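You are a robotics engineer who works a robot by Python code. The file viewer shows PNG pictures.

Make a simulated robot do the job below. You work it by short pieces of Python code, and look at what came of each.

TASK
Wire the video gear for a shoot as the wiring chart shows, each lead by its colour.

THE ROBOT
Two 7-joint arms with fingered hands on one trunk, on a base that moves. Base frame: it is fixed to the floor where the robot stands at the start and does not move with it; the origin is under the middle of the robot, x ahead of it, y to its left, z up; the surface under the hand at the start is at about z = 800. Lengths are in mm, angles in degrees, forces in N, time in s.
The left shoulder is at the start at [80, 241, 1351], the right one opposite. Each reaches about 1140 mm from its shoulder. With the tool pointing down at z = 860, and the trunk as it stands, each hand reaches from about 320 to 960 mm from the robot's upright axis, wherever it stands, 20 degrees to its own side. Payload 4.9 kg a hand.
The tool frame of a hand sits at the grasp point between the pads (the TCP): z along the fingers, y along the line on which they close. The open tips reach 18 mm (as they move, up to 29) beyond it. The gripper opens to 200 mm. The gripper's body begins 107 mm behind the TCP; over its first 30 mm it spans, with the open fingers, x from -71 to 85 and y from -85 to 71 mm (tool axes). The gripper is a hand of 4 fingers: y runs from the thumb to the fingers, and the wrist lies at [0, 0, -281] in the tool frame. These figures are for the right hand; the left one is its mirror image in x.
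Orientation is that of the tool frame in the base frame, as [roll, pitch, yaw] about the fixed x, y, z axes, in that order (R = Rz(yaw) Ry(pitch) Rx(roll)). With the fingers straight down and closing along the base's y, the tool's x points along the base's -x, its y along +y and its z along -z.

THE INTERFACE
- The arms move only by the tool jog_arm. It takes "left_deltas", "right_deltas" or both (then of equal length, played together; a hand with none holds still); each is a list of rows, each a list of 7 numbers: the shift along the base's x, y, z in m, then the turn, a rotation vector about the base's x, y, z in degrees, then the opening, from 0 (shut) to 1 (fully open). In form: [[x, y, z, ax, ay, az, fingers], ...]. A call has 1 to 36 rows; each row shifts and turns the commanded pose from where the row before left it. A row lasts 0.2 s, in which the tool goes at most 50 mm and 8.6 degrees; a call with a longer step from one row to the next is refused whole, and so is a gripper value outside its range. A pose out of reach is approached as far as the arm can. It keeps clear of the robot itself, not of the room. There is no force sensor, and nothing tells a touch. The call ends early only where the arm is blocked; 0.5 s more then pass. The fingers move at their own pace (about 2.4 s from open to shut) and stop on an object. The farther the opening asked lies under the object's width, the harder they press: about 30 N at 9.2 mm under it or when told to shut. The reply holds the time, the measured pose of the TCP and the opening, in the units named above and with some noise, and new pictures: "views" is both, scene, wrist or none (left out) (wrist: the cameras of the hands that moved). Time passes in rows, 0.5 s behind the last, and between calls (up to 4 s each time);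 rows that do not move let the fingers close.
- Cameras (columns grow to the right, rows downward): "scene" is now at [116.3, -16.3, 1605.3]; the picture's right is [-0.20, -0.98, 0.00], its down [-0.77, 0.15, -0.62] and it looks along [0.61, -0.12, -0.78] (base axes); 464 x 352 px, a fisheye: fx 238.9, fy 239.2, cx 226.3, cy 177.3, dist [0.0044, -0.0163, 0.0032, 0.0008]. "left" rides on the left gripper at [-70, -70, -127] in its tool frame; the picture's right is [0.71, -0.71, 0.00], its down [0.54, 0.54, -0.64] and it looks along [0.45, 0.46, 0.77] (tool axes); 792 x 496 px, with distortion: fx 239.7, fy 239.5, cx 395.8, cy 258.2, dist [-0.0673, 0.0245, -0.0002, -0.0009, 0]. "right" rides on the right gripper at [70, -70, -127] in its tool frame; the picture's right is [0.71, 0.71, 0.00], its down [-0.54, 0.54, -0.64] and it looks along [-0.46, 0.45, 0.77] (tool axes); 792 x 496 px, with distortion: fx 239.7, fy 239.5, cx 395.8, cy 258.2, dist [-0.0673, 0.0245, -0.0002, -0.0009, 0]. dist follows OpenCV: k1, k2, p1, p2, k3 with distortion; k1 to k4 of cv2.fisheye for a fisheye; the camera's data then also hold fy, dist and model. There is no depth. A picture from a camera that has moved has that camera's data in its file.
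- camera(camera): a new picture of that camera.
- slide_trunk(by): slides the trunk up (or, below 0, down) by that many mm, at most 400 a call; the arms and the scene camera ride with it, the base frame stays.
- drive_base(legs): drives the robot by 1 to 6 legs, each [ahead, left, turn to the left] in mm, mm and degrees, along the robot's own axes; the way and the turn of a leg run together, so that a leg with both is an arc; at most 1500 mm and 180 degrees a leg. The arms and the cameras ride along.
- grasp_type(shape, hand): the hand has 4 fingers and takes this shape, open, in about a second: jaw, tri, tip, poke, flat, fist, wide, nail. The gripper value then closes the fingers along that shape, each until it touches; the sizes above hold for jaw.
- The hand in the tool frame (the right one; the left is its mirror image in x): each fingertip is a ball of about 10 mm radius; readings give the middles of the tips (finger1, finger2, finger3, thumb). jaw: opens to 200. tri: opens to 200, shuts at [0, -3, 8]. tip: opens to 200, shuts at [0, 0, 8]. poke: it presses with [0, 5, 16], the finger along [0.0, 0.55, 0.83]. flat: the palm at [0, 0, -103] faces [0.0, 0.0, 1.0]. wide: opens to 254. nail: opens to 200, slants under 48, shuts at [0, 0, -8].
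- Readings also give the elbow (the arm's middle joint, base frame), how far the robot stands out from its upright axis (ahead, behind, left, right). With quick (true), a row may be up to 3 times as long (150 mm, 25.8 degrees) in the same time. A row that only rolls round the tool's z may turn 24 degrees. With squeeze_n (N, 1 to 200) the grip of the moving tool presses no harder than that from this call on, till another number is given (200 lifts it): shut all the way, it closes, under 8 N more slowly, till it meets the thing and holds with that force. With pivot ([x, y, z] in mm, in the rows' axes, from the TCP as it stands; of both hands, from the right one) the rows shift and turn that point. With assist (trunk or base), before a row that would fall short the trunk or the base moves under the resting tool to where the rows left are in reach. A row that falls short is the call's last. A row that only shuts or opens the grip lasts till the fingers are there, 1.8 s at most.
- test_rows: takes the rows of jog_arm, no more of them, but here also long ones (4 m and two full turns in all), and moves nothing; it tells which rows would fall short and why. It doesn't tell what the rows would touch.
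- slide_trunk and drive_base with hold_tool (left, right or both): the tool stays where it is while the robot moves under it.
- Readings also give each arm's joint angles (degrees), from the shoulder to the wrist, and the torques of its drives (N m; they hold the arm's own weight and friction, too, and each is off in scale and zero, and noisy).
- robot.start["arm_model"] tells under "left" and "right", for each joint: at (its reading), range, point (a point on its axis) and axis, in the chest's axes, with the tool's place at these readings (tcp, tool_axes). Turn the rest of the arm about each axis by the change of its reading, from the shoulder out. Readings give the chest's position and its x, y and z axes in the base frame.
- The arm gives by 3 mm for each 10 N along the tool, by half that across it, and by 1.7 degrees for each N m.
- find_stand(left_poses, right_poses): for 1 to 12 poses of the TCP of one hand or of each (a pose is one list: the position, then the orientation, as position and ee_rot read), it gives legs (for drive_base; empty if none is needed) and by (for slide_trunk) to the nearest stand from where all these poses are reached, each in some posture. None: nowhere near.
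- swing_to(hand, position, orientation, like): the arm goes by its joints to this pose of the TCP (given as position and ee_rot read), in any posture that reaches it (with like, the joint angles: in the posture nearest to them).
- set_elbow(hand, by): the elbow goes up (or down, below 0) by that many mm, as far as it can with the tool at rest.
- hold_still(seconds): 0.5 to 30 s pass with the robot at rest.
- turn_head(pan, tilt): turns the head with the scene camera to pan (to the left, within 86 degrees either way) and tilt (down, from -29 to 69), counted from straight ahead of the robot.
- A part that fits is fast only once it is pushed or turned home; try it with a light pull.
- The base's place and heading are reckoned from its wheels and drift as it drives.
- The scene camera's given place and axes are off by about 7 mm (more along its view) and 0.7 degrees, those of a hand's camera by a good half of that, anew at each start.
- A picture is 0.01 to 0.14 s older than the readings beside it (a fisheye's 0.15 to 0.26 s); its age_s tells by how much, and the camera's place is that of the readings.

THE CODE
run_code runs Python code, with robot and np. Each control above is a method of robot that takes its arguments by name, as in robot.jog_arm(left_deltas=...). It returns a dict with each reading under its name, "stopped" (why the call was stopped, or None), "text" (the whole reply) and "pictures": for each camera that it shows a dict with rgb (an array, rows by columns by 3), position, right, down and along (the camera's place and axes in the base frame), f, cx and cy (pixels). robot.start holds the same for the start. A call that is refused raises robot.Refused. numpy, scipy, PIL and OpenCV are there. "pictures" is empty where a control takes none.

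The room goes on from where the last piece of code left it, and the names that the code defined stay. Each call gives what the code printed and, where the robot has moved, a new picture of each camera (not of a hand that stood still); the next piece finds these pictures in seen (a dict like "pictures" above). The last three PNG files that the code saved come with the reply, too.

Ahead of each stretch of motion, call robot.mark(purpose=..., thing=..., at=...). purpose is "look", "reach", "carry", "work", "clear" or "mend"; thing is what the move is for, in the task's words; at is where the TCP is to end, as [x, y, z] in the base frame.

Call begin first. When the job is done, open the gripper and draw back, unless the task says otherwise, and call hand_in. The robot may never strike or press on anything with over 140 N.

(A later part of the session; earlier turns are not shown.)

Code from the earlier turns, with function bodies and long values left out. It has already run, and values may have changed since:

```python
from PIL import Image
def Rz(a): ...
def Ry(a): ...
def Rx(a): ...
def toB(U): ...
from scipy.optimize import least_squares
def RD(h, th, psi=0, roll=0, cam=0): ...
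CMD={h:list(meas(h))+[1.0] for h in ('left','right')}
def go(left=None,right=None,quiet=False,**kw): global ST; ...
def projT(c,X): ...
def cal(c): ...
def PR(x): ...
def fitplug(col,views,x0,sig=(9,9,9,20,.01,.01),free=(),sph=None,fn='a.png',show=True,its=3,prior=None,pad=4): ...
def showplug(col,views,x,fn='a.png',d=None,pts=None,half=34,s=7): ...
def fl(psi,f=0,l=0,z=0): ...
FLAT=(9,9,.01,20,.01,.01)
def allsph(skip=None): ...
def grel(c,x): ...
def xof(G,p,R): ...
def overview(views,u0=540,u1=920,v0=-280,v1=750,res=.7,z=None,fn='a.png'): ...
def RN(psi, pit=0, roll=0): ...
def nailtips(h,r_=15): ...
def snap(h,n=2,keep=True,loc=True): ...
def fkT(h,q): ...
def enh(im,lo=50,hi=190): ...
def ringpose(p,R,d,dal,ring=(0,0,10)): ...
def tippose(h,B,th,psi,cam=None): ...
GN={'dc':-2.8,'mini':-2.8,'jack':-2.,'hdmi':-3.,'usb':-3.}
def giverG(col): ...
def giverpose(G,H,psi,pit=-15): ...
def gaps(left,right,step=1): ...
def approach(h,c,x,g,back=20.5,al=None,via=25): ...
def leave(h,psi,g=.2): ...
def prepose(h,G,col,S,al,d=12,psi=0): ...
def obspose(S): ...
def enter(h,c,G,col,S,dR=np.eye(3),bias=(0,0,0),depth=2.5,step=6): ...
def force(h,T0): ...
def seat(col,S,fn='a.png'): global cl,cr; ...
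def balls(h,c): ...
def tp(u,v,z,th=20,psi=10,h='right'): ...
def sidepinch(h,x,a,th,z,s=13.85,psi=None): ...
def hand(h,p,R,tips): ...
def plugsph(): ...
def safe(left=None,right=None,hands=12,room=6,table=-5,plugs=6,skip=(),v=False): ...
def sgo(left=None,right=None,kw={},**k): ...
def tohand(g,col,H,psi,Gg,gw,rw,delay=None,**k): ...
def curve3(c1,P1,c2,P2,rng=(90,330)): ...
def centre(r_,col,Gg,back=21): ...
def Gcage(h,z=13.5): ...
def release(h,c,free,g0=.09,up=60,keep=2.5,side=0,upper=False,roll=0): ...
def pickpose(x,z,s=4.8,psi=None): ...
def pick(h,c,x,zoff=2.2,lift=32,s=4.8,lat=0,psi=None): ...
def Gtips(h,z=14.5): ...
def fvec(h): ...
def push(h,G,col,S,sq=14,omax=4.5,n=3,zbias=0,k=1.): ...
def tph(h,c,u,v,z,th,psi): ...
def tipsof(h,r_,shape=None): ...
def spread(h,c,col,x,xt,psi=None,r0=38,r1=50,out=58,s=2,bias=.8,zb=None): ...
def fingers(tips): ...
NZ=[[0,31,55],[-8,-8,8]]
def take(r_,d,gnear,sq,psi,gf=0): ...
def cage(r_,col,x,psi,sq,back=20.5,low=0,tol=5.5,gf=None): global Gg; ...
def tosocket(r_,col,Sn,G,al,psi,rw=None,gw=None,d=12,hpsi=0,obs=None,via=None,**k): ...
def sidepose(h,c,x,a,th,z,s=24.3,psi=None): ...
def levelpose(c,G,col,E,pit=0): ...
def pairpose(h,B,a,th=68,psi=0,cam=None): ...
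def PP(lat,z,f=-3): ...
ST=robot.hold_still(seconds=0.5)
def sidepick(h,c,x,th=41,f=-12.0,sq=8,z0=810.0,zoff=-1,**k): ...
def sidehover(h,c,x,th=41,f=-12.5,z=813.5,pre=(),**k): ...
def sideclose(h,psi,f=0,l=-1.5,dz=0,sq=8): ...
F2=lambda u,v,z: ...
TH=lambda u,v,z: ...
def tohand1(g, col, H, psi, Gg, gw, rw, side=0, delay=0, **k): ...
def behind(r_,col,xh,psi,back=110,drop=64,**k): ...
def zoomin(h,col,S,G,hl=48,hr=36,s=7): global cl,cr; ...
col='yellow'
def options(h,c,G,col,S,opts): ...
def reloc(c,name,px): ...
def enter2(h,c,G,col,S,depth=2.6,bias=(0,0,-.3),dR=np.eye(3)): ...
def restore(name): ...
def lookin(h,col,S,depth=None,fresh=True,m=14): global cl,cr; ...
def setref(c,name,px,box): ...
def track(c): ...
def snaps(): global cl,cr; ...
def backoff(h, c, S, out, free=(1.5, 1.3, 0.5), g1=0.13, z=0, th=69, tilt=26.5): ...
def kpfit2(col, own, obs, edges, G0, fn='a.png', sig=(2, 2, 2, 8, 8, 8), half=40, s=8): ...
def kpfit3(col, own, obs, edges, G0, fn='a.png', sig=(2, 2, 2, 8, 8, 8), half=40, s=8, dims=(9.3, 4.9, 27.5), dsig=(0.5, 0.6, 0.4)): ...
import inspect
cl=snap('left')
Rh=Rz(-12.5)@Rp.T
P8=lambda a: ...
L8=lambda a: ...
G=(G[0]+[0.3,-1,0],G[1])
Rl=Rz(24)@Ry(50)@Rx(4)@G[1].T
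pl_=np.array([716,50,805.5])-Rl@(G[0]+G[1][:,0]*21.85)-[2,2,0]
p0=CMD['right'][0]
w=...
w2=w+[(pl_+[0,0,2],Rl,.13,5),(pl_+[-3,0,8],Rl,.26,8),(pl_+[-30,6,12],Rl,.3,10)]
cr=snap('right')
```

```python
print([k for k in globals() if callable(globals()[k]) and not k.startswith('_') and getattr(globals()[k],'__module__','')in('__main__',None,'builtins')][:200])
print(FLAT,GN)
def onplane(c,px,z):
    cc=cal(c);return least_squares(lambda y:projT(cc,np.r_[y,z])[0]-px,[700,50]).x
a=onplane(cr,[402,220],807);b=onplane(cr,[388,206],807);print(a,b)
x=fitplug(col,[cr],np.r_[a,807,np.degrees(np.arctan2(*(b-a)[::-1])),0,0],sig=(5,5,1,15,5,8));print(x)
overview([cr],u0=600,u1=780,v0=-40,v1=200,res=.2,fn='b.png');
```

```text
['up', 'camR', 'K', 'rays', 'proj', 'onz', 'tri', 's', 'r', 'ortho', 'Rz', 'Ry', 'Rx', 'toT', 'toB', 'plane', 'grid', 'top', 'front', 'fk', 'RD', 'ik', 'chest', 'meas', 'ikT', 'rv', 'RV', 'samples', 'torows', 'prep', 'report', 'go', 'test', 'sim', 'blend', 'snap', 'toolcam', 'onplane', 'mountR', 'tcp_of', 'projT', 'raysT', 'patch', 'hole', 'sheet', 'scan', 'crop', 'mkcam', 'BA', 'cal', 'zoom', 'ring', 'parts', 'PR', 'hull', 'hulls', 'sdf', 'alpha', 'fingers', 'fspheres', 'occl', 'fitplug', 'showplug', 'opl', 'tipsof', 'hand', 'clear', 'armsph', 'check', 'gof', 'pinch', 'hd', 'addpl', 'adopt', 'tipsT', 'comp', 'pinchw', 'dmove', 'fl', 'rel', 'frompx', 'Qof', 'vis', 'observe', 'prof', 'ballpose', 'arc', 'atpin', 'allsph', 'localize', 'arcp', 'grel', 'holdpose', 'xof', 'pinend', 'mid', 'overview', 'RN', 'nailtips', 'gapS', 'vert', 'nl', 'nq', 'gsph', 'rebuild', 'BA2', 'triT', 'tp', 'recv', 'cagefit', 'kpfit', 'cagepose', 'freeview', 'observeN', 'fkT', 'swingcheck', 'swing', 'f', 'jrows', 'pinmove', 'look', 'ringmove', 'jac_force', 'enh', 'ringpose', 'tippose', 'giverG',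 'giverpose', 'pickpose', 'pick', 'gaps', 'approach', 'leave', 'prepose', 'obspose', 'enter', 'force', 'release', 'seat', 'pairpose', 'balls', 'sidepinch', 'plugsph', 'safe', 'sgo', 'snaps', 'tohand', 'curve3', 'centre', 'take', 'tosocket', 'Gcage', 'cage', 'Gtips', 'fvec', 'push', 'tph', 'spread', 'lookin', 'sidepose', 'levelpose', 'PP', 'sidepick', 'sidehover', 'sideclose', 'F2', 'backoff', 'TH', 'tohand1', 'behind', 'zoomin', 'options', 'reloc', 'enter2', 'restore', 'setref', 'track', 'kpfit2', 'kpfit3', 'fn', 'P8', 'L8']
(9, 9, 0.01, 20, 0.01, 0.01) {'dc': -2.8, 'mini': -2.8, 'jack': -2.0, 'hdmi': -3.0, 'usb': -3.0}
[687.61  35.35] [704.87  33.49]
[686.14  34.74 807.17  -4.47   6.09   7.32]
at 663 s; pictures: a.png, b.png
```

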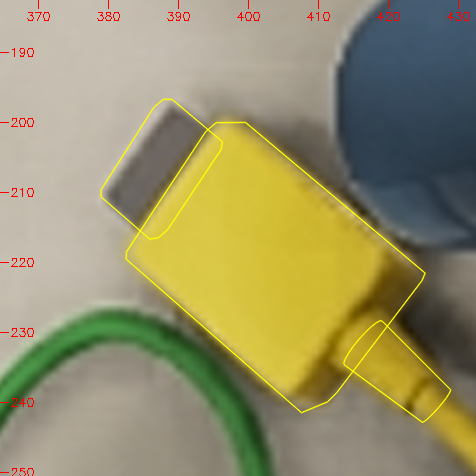

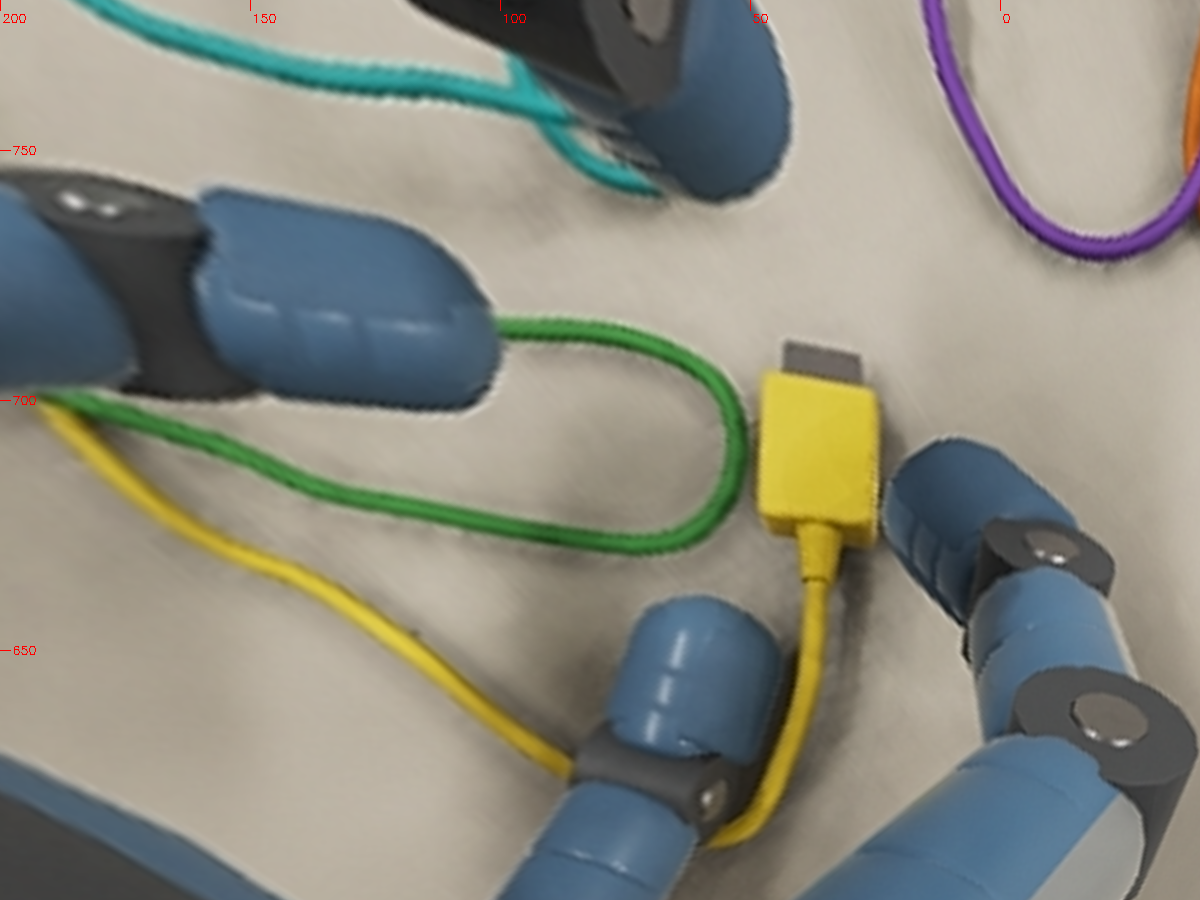

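```python
restore('onplane');xy=np.r_[x[:2],807,x[3],0,0]
B=balls('right',cr);print(B,cr['off'])
R2=Rx(-10)@Rl;tb=np.array(ST['right_fingertips'])[1]
bp=lambda q:np.array(q,float)-R2@tb-[2,1.2,-.3]
for q in ([660,58,812],[694,86,812]): print((bp(q)+[2,1.2,0]+np.array(ST['right_fingertips'])@R2.T).round())
wr=[(bp([B[1,0]+3,B[1,1],812]),R2,None,8),(bp([669,59,811.8]),R2,None,10,4),(bp([695,86,811.8]),R2,None,10),(bp([688,84,850]),R2,None,18),((690,10,950),RD('right',52,0,0,90),.4,36,7),((760,-150,1000),RD('right',64,2,0,90),None,42,7),((800,-235,1000),RD('right',68,4,0,90),None,36,7)]
ph,Rk=pickpose(xy,837)
wl=[(None,None,None)]*13+[((735,275,950),RN(-100),None,30),((705,190,960),RN(-55),.16,34),((695,70,900),RN(-12),None,32),(ph,Rk,None,18)]
safe(left=wl,right=wr,table=-3,v=True)
```

```text
restored onplane code389
[[665.36   3.02 833.26]
 [648.55  52.17 814.04]
 [688.27  77.8  845.77]
 [705.23  25.75 864.88]] [ 2.26  0.86 -0.65]
[[677.  13. 840.]
 [660.  58. 812.]
 [700.  89. 839.]
 [717.  41. 867.]]
[[711.  41. 840.]
 [694.  86. 812.]
 [734. 117. 839.]
 [751.  69. 867.]]
{'l:plugs': (16.6, 33, 36), 'r:table': (0.6, 7, 23), 'b:hands': (-1.8, 7, 36, 52)} 34 rows
left [  34.   77. -116.  120.   66.  -91. -159.    0.] [  72.   78. -100.  132.   74.  -74.   -2.    0.]
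right [ -35.  -22.  -55.  113.  -43. -107. -137.    0.] [ -3.   7.   2. 146.   2. -54. -97.   0.]
Traceback (most recent call last):
  File "code390", line 9, in <module>
    safe(left=wl,right=wr,table=-3,v=True)
    ~~~~^^^^^^^^^^^^^^^^^^^^^^^^^^^^^^^^^^
  File "code151", line 33, in safe
    if bad: raise RuntimeError(str(bad))
            ^^^^^^^^^^^^^^^^^^^^^^^^^^^^
RuntimeError: {('b', 'hands'): (-1.8, 7, 36, 52)}
at 663 s; pictures: scene
```

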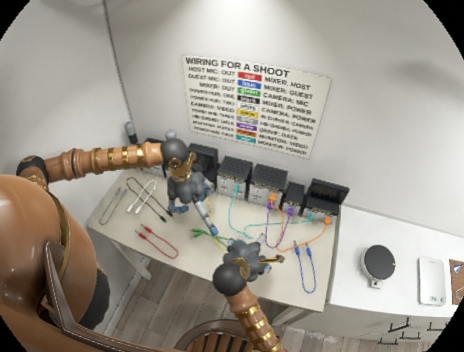

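```python
R2=Rl
wr=[(bp([B[1,0]+6,B[1,1]+2,812]),R2,None,8),(bp([669,59,811.8]),R2,None,10,4),(bp([695,86,811.8]),R2,None,10),(bp([688,84,850]),R2,None,18),((690,10,950),RD('right',52,0,0,90),.4,36,7),((760,-150,1000),RD('right',64,2,0,90),None,42,7),((800,-235,1000),RD('right',68,4,0,90),None,36,7)]
for dl in (4,6,8,10):
    wl=[((742,325,940),RN(-125),None,12)]+[(None,None,None)]*dl+[((725,290,960),RN(-98),None,30),((705,190,960),RN(-55),.16,34),((695,70,900),RN(-12),None,32),(ph,Rk,None,18)]
    try: safe(left=wl,right=wr,table=-3,v=True);print(dl);break
    except RuntimeError as e: print(e)
else: raise SystemExit
robot.mark(purpose='mend',thing='yellow plug',at=toB(ph).tolist())
go(left=wl,right=wr,squeeze_n=200)
cl=snap('left');x=fitplug(col,[cl],xy,sig=FLAT);print(x)
overview([cl],u0=600,u1=780,v0=-40,v1=200,res=.2,fn='b.png');
```

```text
{'l:plugs': (16.6, 29, 36), 'r:table': (1.0, 6, 18)} 30 rows
left [  34.   77. -116.  120.   66.  -91. -163.    0.] [ 74.  78. -99. 132.  74. -74.  -2.   0.]
right [ -30.  -22.  -51.  117.  -44.  -98. -137.    0.] [  -2.    2.    2.  146.    2.  -54. -100.    0.]
4
left pos [692.55  32.81 838.8 ] err [-2.62 -1.23  1.8 ] rot [ 0.22  0.28 -0.03] gap 31.3 q [  42.2   58.1 -104.5  121.5   55.7  -95.9  -12.2] el [ 602.39  435.23 1106.8 ]
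right pos [ 801.63 -233.   1003.1 ] err [1.63 2.   3.1 ] rot [ 0.02 -0.04  0.01] gap 80.2 q [  -1.5  -21.3   -1.4  144.2    1.5  -54.8 -136.9] el [ 169.33 -265.41  920.5 ]
left off [-1.7  -0.23  2.13] [0.3  0.32 0.02] 1 sockets
[685.94  32.82 807.     3.05  -0.     0.  ]
at 670 s; pictures: scene, right, left, a.png, b.png
```

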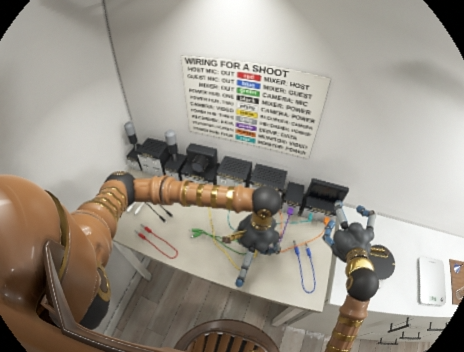

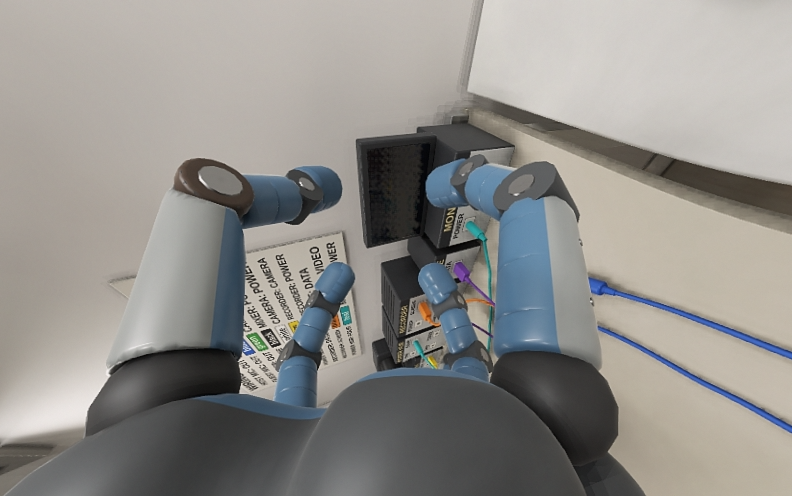

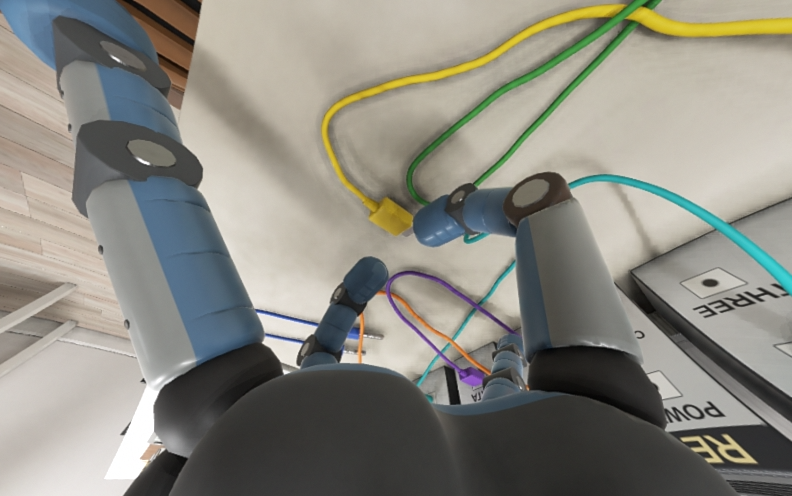

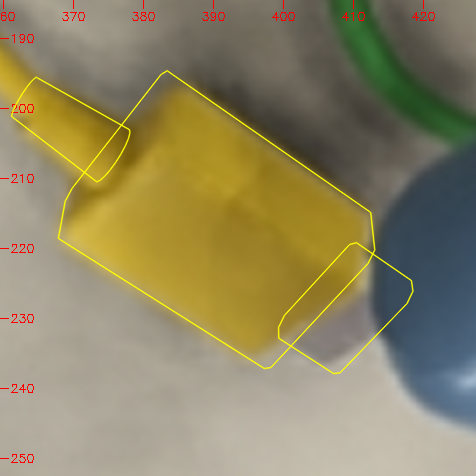

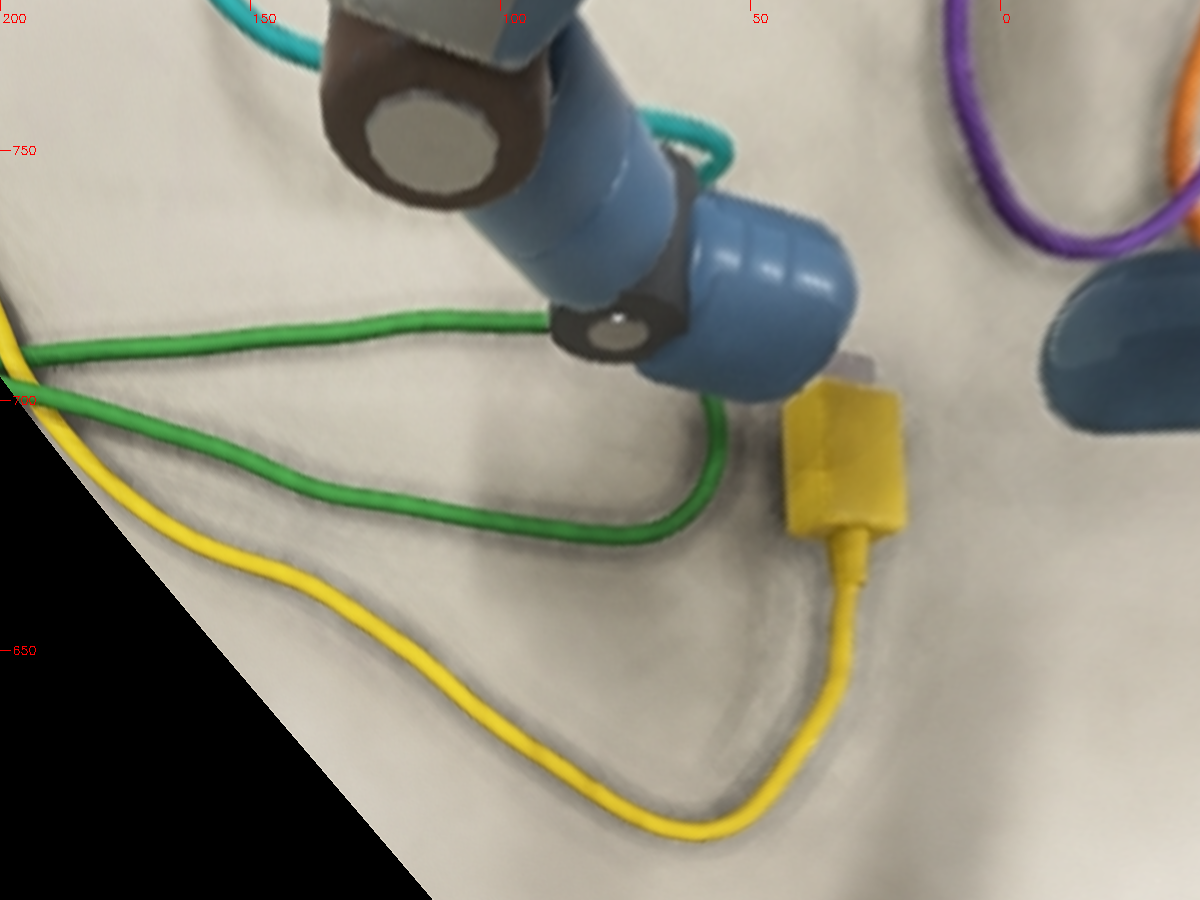

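```python
print(ST['left_fingertips'],NZ);print(balls('left',cl))
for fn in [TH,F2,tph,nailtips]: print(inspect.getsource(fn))
import linecache
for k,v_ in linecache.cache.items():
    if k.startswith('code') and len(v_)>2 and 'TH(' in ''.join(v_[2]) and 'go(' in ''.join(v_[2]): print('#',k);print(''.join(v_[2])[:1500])
```

```text
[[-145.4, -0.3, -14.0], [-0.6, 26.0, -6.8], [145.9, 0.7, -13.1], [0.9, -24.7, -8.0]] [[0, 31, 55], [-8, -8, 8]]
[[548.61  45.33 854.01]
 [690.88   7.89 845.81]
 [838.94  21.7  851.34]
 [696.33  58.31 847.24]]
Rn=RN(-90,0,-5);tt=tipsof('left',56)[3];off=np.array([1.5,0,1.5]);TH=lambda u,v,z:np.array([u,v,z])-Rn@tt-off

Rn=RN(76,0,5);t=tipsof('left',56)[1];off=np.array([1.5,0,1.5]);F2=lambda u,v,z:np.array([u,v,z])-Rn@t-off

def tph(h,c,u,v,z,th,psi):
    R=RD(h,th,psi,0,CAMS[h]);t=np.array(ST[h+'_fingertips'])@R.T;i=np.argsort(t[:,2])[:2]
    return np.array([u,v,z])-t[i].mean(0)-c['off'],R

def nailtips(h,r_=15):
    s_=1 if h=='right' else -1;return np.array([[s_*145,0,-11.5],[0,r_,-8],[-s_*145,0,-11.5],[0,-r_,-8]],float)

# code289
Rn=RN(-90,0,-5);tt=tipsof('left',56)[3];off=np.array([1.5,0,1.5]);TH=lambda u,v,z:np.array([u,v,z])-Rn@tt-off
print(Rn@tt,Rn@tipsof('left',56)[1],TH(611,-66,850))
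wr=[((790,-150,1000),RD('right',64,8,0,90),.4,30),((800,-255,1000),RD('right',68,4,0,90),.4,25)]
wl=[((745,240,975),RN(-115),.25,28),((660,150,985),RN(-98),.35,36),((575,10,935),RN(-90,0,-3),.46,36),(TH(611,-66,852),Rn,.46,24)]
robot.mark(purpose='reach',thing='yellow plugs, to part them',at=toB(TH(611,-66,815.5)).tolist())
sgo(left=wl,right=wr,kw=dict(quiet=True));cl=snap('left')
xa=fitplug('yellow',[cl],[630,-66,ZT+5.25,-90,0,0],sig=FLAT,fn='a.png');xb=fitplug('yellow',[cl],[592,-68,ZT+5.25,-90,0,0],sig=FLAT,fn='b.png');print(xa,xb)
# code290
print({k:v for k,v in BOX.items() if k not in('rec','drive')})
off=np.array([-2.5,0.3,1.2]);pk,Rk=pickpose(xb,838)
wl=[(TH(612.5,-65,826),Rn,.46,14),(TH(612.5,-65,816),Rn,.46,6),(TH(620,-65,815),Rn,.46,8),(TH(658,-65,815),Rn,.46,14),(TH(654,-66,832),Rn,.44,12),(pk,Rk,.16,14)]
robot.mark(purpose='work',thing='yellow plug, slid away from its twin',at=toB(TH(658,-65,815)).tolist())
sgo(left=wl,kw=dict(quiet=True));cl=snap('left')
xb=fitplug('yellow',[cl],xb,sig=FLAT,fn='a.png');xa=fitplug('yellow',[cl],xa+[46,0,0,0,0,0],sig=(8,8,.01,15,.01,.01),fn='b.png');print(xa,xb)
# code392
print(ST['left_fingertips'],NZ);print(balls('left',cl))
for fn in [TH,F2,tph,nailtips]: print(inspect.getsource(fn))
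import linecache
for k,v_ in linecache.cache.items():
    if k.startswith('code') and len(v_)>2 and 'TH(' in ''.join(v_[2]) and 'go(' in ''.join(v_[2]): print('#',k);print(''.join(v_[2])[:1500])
at 670 s; pictures: none, as the robot has not moved
```

```python
Rn=RN(x[3]);tt=np.array(ST['left_fingertips'])[3];off=np.array([-1.5,0,1.8]);TH=lambda u,v,z:np.array([u,v,z])-Rn@tt-off
x2=x+[0,-15,0,0,0,0];pk,Rk=pickpose(x2,830)
wl=[(TH(685,55,826),Rn,.16,14),(TH(685,54.5,816),Rn,.16,6),(TH(685.5,37,815.3),Rn,.16,7),(TH(688,42,826),Rn,.16,8),(pk,Rk,.16,10)]
robot.mark(purpose='mend',thing='yellow plug, slid clear of the green cord',at=toB(TH(685.5,37,815.3)).tolist())
sgo(left=wl,kw=dict(quiet=True));cl=snap('left')
x=fitplug(col,[cl],x2,sig=FLAT);print(x)
overview([cl],u0=600,u1=780,v0=-40,v1=200,res=.2,fn='b.png');
```

```text
{'l:table': (1.9, 6, 18), 'l:plugs': (15.2, 10, 36)} 11 rows
left off [-0.66  1.1  -0.84] [-0.11  0.49 -0.02] 1 sockets
[687.58  18.59 807.   -10.11  -0.     0.  ]
at 673 s; pictures: scene, left, a.png, b.png
```

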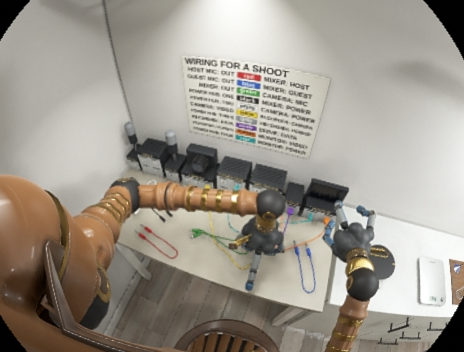

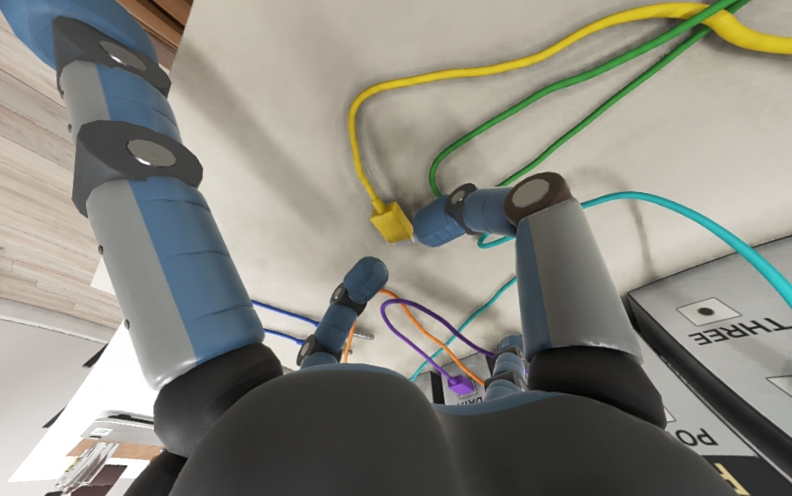

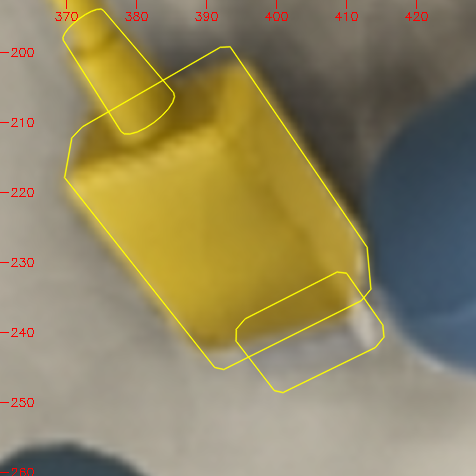

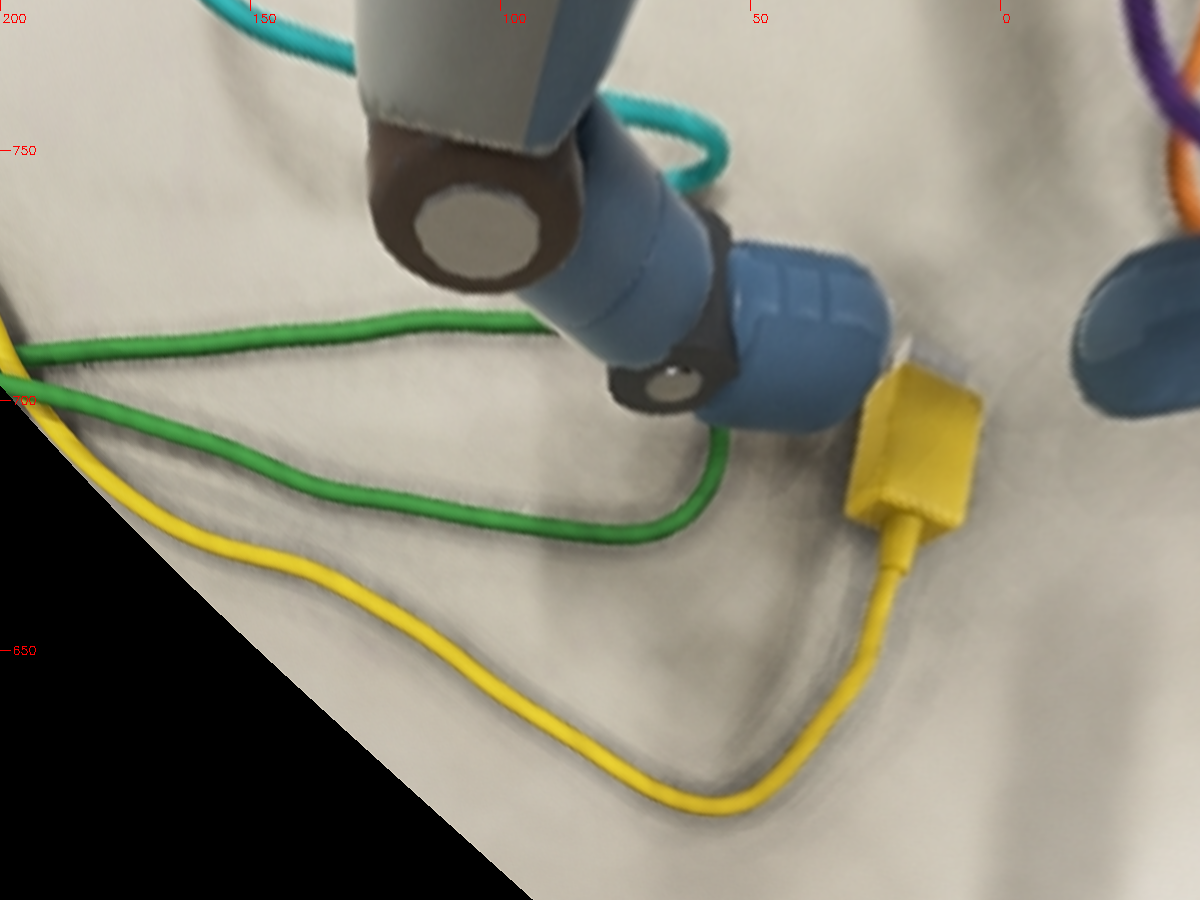

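```python
ks=[k for k,v_ in linecache.cache.items() if k.startswith('code') and len(v_)>2 and ('tohand1(' in ''.join(v_[2]) or 'tosocket(' in ''.join(v_[2]) or "cage('right'" in ''.join(v_[2])) and 330<int(k[4:])<372]
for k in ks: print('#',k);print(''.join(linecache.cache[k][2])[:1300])
robot.mark(purpose='reach',thing='yellow plug',at=toB(pickpose(x,801.7)[0]).tolist())
print(pick('left',cl,x+[0,0,0,-1,0,0],zoff=1.0))
cl=snap('left');Gg=giverG(col);showplug(col,[cl],xof(Gg,*cl['tcp']),half=45,s=9);
```

```text
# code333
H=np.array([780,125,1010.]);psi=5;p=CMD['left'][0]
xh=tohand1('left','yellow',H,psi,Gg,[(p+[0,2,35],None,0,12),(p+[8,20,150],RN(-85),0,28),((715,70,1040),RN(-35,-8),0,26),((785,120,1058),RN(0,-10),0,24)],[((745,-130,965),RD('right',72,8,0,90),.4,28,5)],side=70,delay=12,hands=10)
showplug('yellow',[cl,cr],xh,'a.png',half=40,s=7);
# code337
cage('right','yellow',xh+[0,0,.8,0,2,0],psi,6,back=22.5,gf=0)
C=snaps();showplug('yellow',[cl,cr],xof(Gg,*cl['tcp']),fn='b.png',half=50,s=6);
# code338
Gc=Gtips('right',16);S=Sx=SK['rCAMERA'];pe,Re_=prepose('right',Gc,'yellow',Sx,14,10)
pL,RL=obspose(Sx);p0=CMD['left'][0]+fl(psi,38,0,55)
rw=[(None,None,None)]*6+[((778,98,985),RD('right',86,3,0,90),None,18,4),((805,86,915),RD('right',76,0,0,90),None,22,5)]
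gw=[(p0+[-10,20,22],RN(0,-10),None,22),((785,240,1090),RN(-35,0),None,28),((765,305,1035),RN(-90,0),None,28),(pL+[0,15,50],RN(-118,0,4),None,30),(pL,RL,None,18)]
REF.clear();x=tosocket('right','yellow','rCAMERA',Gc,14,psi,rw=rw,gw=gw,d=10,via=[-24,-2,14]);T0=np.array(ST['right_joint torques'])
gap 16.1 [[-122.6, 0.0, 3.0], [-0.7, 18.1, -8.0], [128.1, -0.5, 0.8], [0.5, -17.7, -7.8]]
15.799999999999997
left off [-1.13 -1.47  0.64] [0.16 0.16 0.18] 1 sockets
at 677 s; pictures: scene, left, a.png
```

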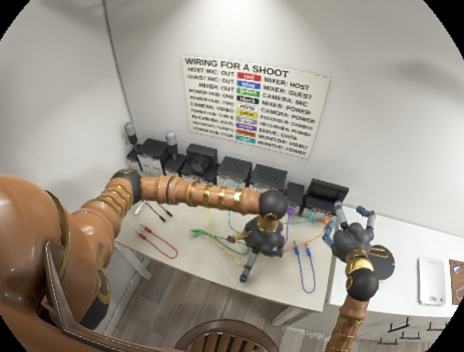

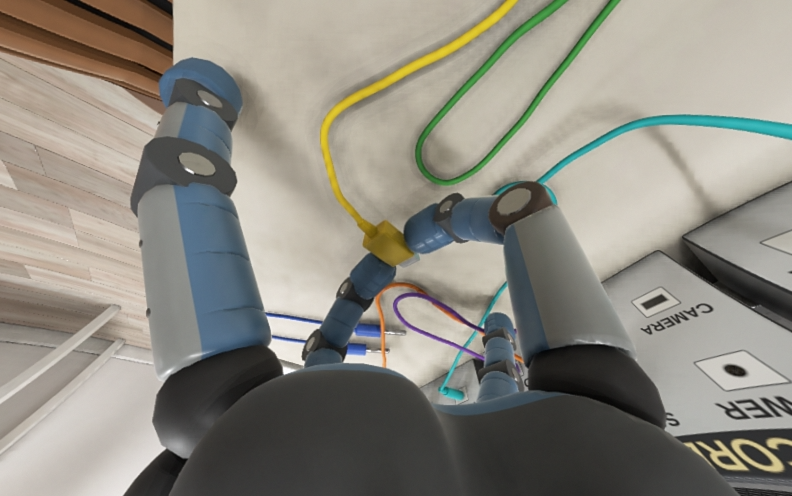

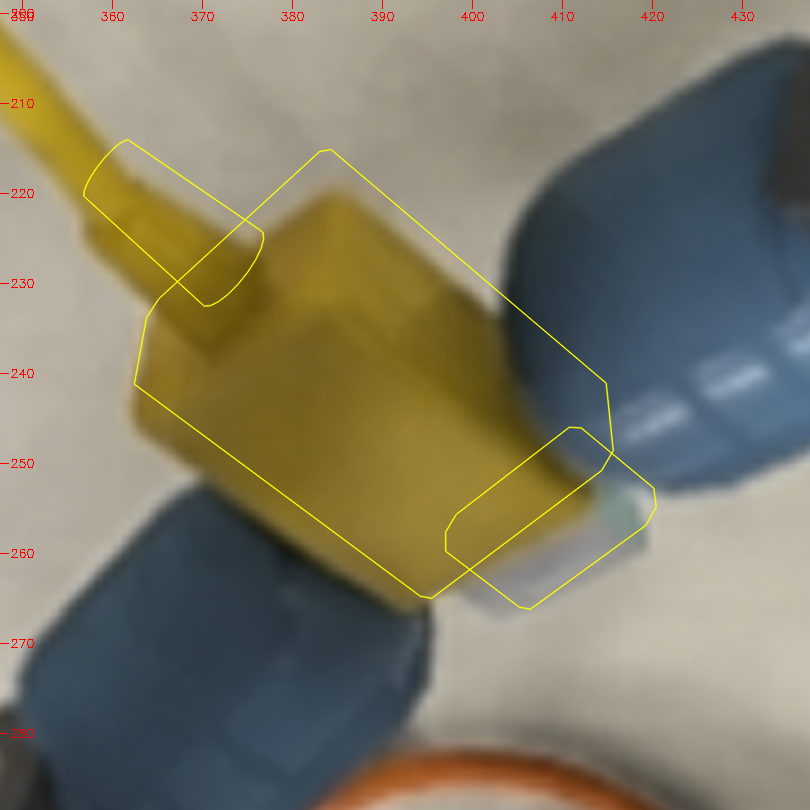

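```python
H=np.array([780,125,1010.]);psi=5;p=CMD['left'][0]
xh=tohand1('left','yellow',H,psi,Gg,[(p+[0,4,35],None,0,12),(p+[14,35,140],RN(-6,-3),0,26),((750,100,1040),RN(0,-8),0,26),((785,122,1058),RN(3,-10),0,22)],[((745,-130,965),RD('right',72,8,0,90),.4,28,5)],side=70,delay=8,hands=10)
showplug('yellow',[cl,cr],xh,'a.png',half=40,s=7);
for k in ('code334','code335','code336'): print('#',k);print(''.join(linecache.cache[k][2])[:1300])
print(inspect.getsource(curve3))
```

```text
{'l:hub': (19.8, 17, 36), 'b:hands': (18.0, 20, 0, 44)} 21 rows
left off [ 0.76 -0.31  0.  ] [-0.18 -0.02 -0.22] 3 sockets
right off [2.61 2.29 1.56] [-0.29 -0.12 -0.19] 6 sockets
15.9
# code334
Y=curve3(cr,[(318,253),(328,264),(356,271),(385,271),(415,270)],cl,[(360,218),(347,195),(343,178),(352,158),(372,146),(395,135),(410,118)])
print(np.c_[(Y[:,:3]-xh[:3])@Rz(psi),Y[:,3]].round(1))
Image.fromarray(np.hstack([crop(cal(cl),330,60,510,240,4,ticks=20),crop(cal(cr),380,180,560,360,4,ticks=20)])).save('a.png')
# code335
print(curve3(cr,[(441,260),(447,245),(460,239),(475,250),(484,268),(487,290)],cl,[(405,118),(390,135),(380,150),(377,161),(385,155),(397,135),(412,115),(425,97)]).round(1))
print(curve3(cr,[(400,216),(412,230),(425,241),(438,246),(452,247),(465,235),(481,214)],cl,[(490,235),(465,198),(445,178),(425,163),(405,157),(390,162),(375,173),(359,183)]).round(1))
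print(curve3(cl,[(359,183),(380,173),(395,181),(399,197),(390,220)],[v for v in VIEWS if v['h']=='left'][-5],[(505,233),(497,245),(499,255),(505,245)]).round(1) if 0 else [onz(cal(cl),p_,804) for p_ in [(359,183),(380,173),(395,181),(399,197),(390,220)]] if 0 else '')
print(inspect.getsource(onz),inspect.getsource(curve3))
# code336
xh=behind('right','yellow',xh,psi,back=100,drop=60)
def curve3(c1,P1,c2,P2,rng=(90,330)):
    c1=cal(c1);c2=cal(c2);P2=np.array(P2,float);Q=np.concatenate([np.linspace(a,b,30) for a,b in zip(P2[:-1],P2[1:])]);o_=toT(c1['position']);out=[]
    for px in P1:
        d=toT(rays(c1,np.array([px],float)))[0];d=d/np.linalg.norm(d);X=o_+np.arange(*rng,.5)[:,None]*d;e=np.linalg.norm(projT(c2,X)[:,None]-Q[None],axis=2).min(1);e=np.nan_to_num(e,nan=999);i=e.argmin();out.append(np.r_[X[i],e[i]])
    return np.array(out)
at 683 s; pictures: scene, right, left, a.png
```

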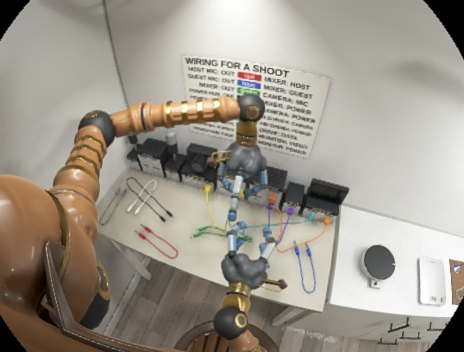

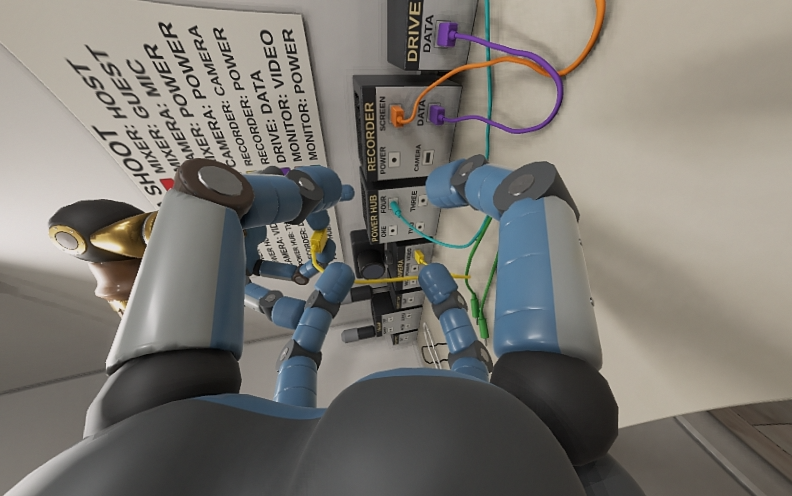

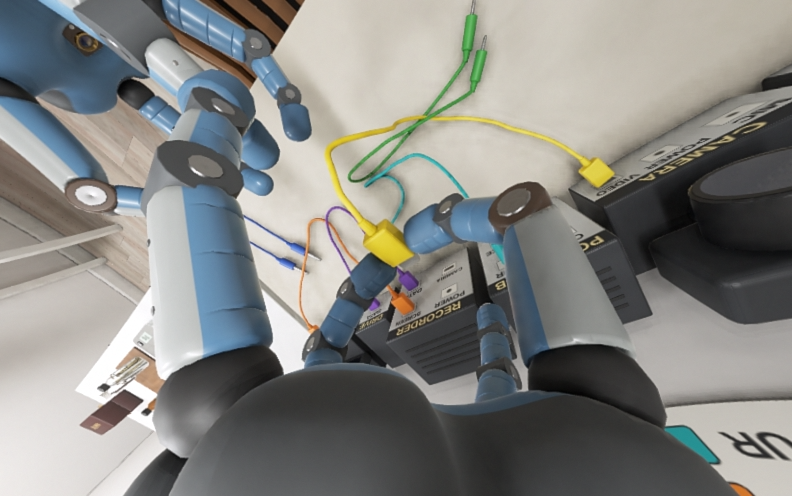

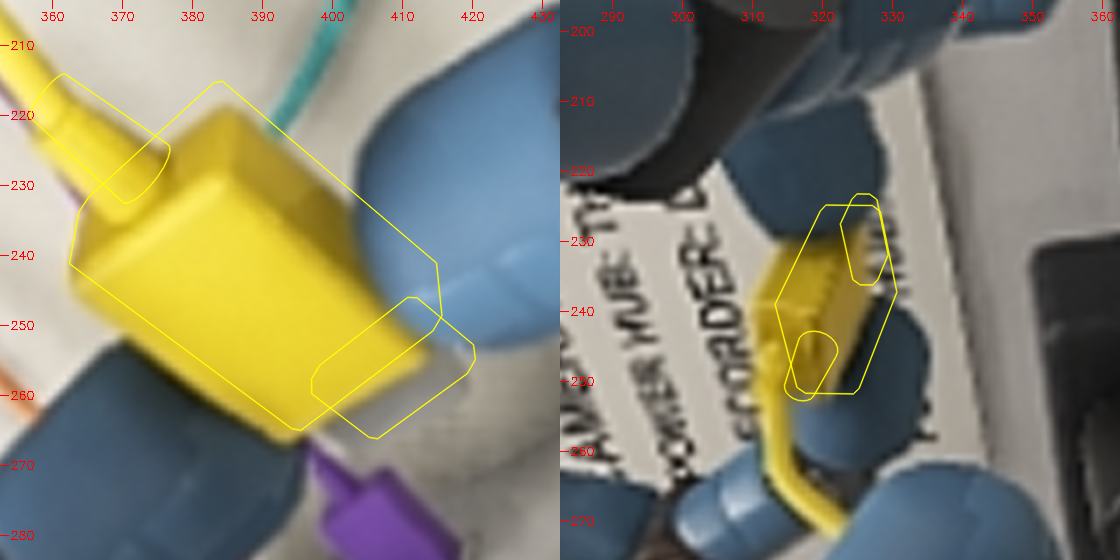

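```python
Y=curve3(cr,[(313,255),(314,264),(322,271),(356,283),(385,281),(415,279)],cl,[(358,218),(340,195),(331,172),(328,150),(340,141),(370,133),(395,127)])
print(np.c_[(Y[:,:3]-xh[:3])@Rz(psi),Y[:,3]].round(1))
x=fitplug(col,[cl,cr],xh+[0,0,2,0,-6,0],sig=(3,3,3,8,10,12),sph=allsph('left')[:72],fn=None,show=False);print(xh,x)
showplug(col,[cl,cr],x,half=40,s=7);
```

```text
[[-27.8   1.8  10.8   0.2]
 [-41.3   3.7   9.9   0.3]
 [-52.6   5.3   2.    0.4]
 [-62.3  21.  -30.6   0.2]
 [-58.7  29.1 -62.8   0.1]
 [-57.7  35.3 -98.8   1.5]]
[ 780.76  124.74 1010.      4.73  -14.99   -0.19] [ 781.3   124.97 1014.26   -0.87  -20.6     2.06]
at 683 s; pictures: a.png
```

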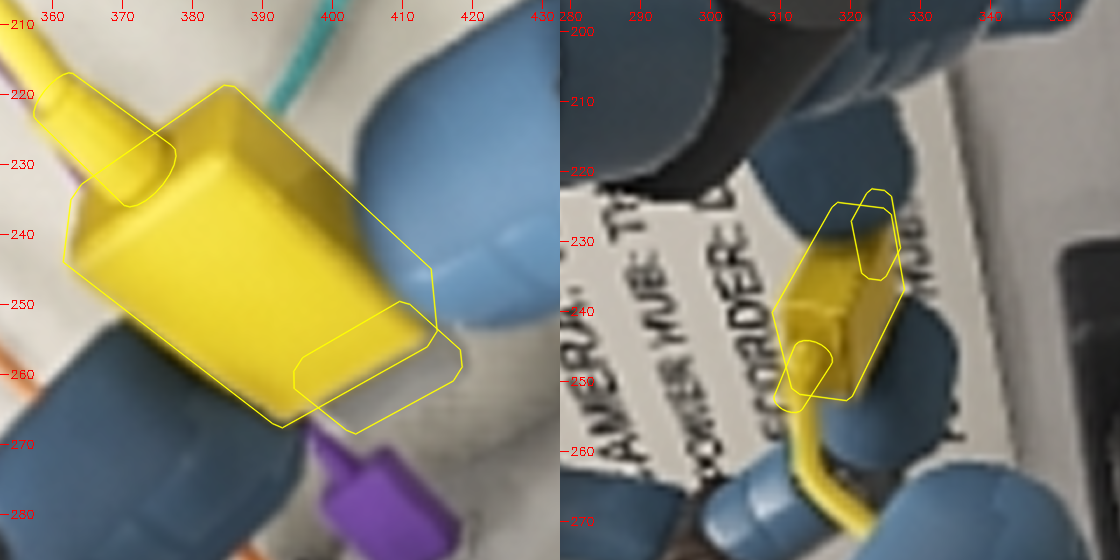

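```python
Gg=grel(cl,x);psi=1
xh=behind('right','yellow',x+[0,2,0,0,0,0],psi,back=104,drop=62)
print(balls('left',cl)[[1,3]],(balls('left',cl)[[1,3]]-xh[:3])@PR(xh))
```

```text
{'b:hands': (10.5, 1, 0, 41)} 9 rows
left off [ 0.7  -0.03 -0.11] [-0.21 -0.03 -0.22] 3 sockets
right off [1.84 2.99 2.4 ] [ 0.22 -0.02 -0.11] 3 sockets
plug [ 781.17  125.33 1014.32    0.74  -17.68    3.33] in giver [-9.71 -0.26 -7.41] 15.9
[[ 792.7   107.87 1013.55]
 [ 789.75  142.64 1012.09]] [[ 11.   -17.42   3.72]
 [  9.06  17.2   -0.45]]
at 687 s; pictures: scene, right, a.png
```

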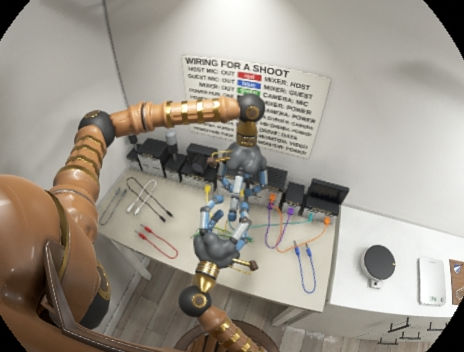

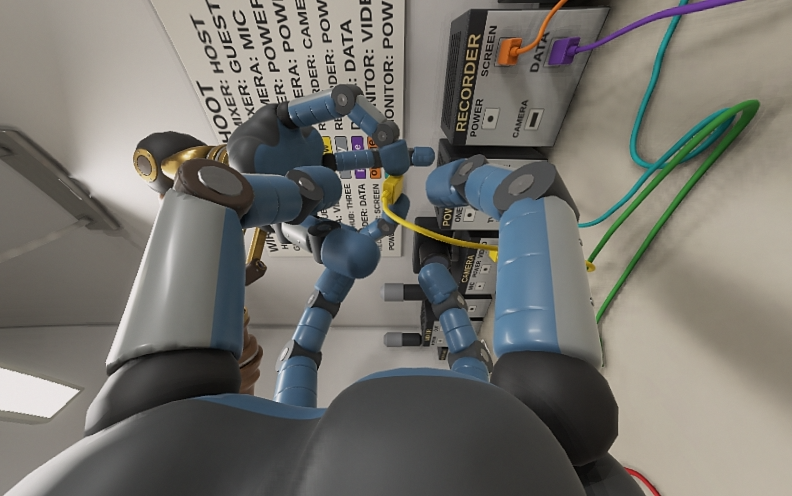

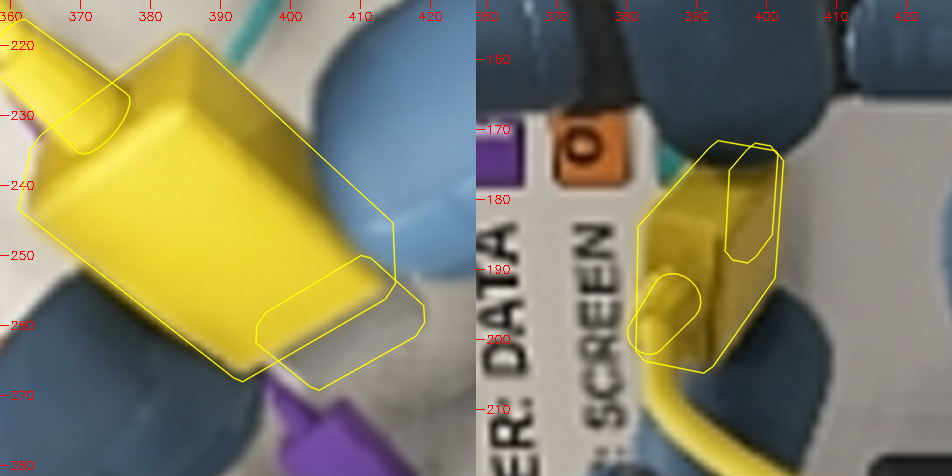

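```python
Gg=grel(cl,xh);Rr=RD('right',90,psi,0,90);pr=xh[:3]+PR(xh)[:,0]*(13.85-20.5)-8*Rr[:,2]-cr['off']-Rr[:,2]*1
robot.mark(purpose='reach',thing='yellow plug, from the other hand',at=toB(pr).tolist())
sgo(right=[(pr-28*Rr[:,2],Rr,.3,22),(pr,Rr,.17,10)],hands=-3,kw=dict(quiet=True));d=centre('right',col,Gg,20.5)
x=fitplug(col,[cl,cr],xof(Gg,*cl['tcp']),sig=(1.5,1.5,1.5,3,4,4),sph=np.r_[allsph('left')[:72],allsph('right')[:72]],fn='b.png');print(x)
print((balls('right',cr)-x[:3])@PR(x))
```

```text
{'b:hands': (4.2, 4, 55, 18)} 5 rows
left off [ 0.75 -0.04 -0.08] [-0.2  -0.03 -0.22] 3 sockets
right off [2.72 2.19 0.54] [ 0.2  -0.05 -0.11] 2 sockets
ring error [-1.91 -0.74  0.18] [[25.8, 0.6, 5.5], [0.0, 26.6, 6.0], [-25.8, -0.4, 6.0], [0.5, -27.5, 6.8]]
[ 786.46  134.59 1016.36    2.97  -18.89    7.91]
[[ -7.88 -30.31 -20.5 ]
 [ -6.14   6.01 -24.96]
 [-18.3    9.9   10.14]
 [-18.98 -27.48  15.56]]
at 688 s; pictures: scene, right, a.png, b.png
```

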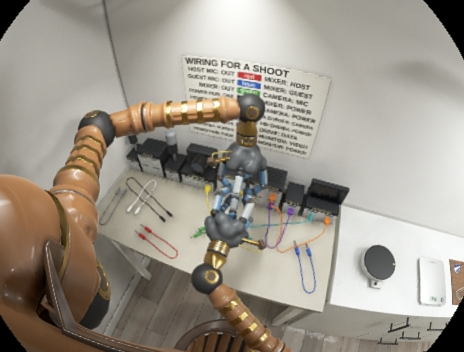

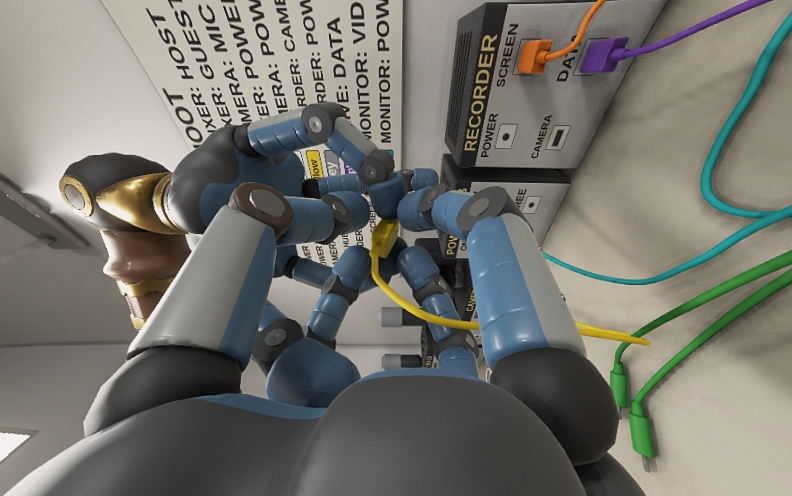

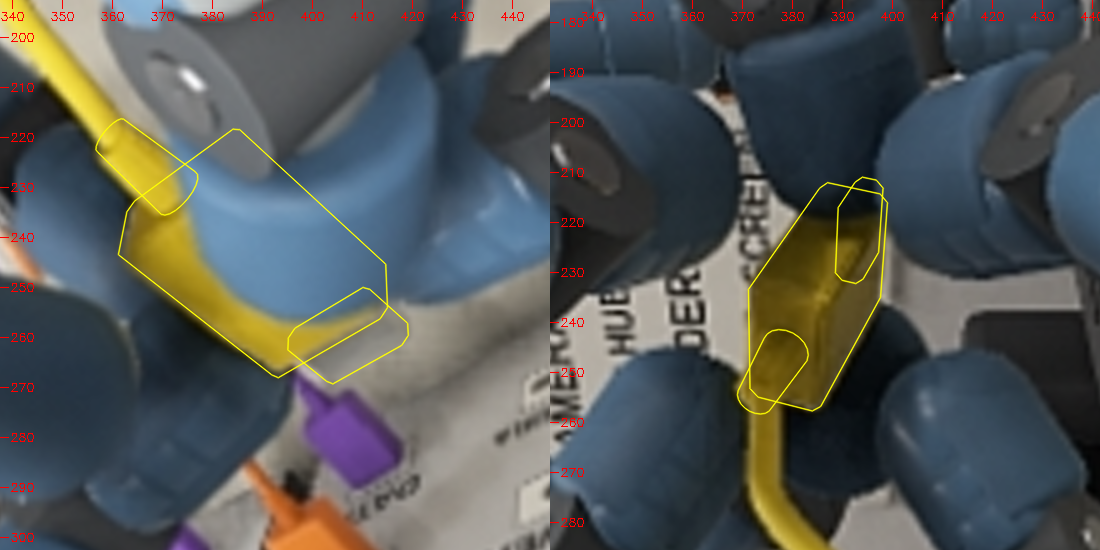

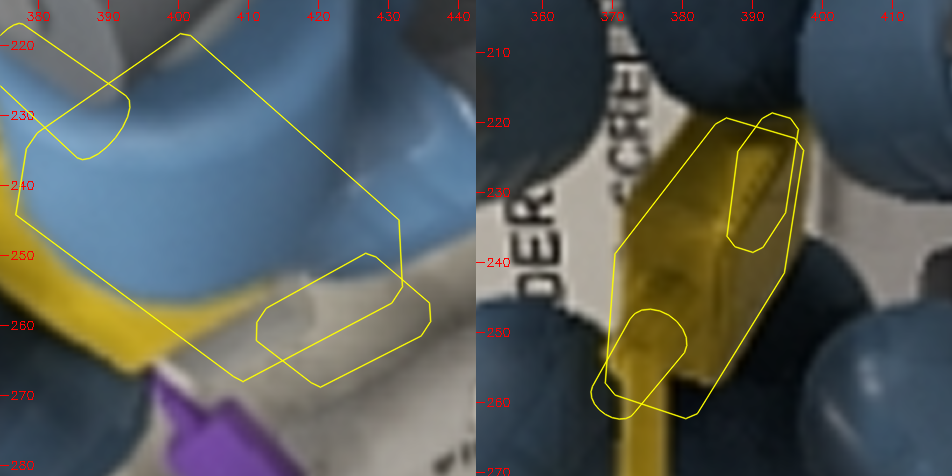

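```python
Pp=balls('left',cl)[[1,3]].mean(0);p0=CMD['right'][0]+d
ring0=balls('right',cr).mean(0)+d;ring1=Pp+fl(psi,-20.9,0,-9.9);ring1[1]=ring0[1]-.1;dd=ring1-ring0;print(Pp,ring0,ring1,d)
dd=dd+[-2,0,-.8]   # tips return from z=6 to z=8; arm stiction
robot.mark(purpose='reach',thing='yellow plug, from the other hand',at=toB(p0+dd).tolist())
sgo(right=[(p0,Rr,.13,3),(p0+dd*[.45,.5,.5],Rr,.13,4),(p0+dd,Rr,.13,4)],hands=-4,kw=dict(quiet=True,squeeze_n=6))
C=snaps();print(ST['right_fingertips'],ST['left_fingertips']);print(balls('right',cr).mean(0)-Pp)
x=np.r_[Pp-Ry(-15)@[10,0,1.6],xh[3],15,xh[5]]
showplug(col,[cl,cr],x,half=45,s=7);
```

```text
[ 791.27  125.25 1012.85] [ 772.96  125.   1016.39] [ 770.38  124.9  1002.95] [0.17 0.82 1.87]
{'b:hands': (1.6, 0, 54, 18)} 5 rows
left off [ 0.91  0.05 -0.37] [-0.21 -0.02 -0.24] 3 sockets
right off [1.63 2.24 0.24] [ 0.14 -0.11 -0.11] 2 sockets
[[23.2, 0.4, 8.0], [-0.1, 22.8, 8.0], [-23.6, -0.2, 8.1], [0.1, -23.2, 9.3]] [[-115.5, 0.3, 5.9], [-0.3, 16.9, -9.1], [116.0, -0.3, 5.2], [0.5, -16.8, -7.9]]
[-21.72  -0.01 -10.92]
at 690 s; pictures: scene, right, a.png
```

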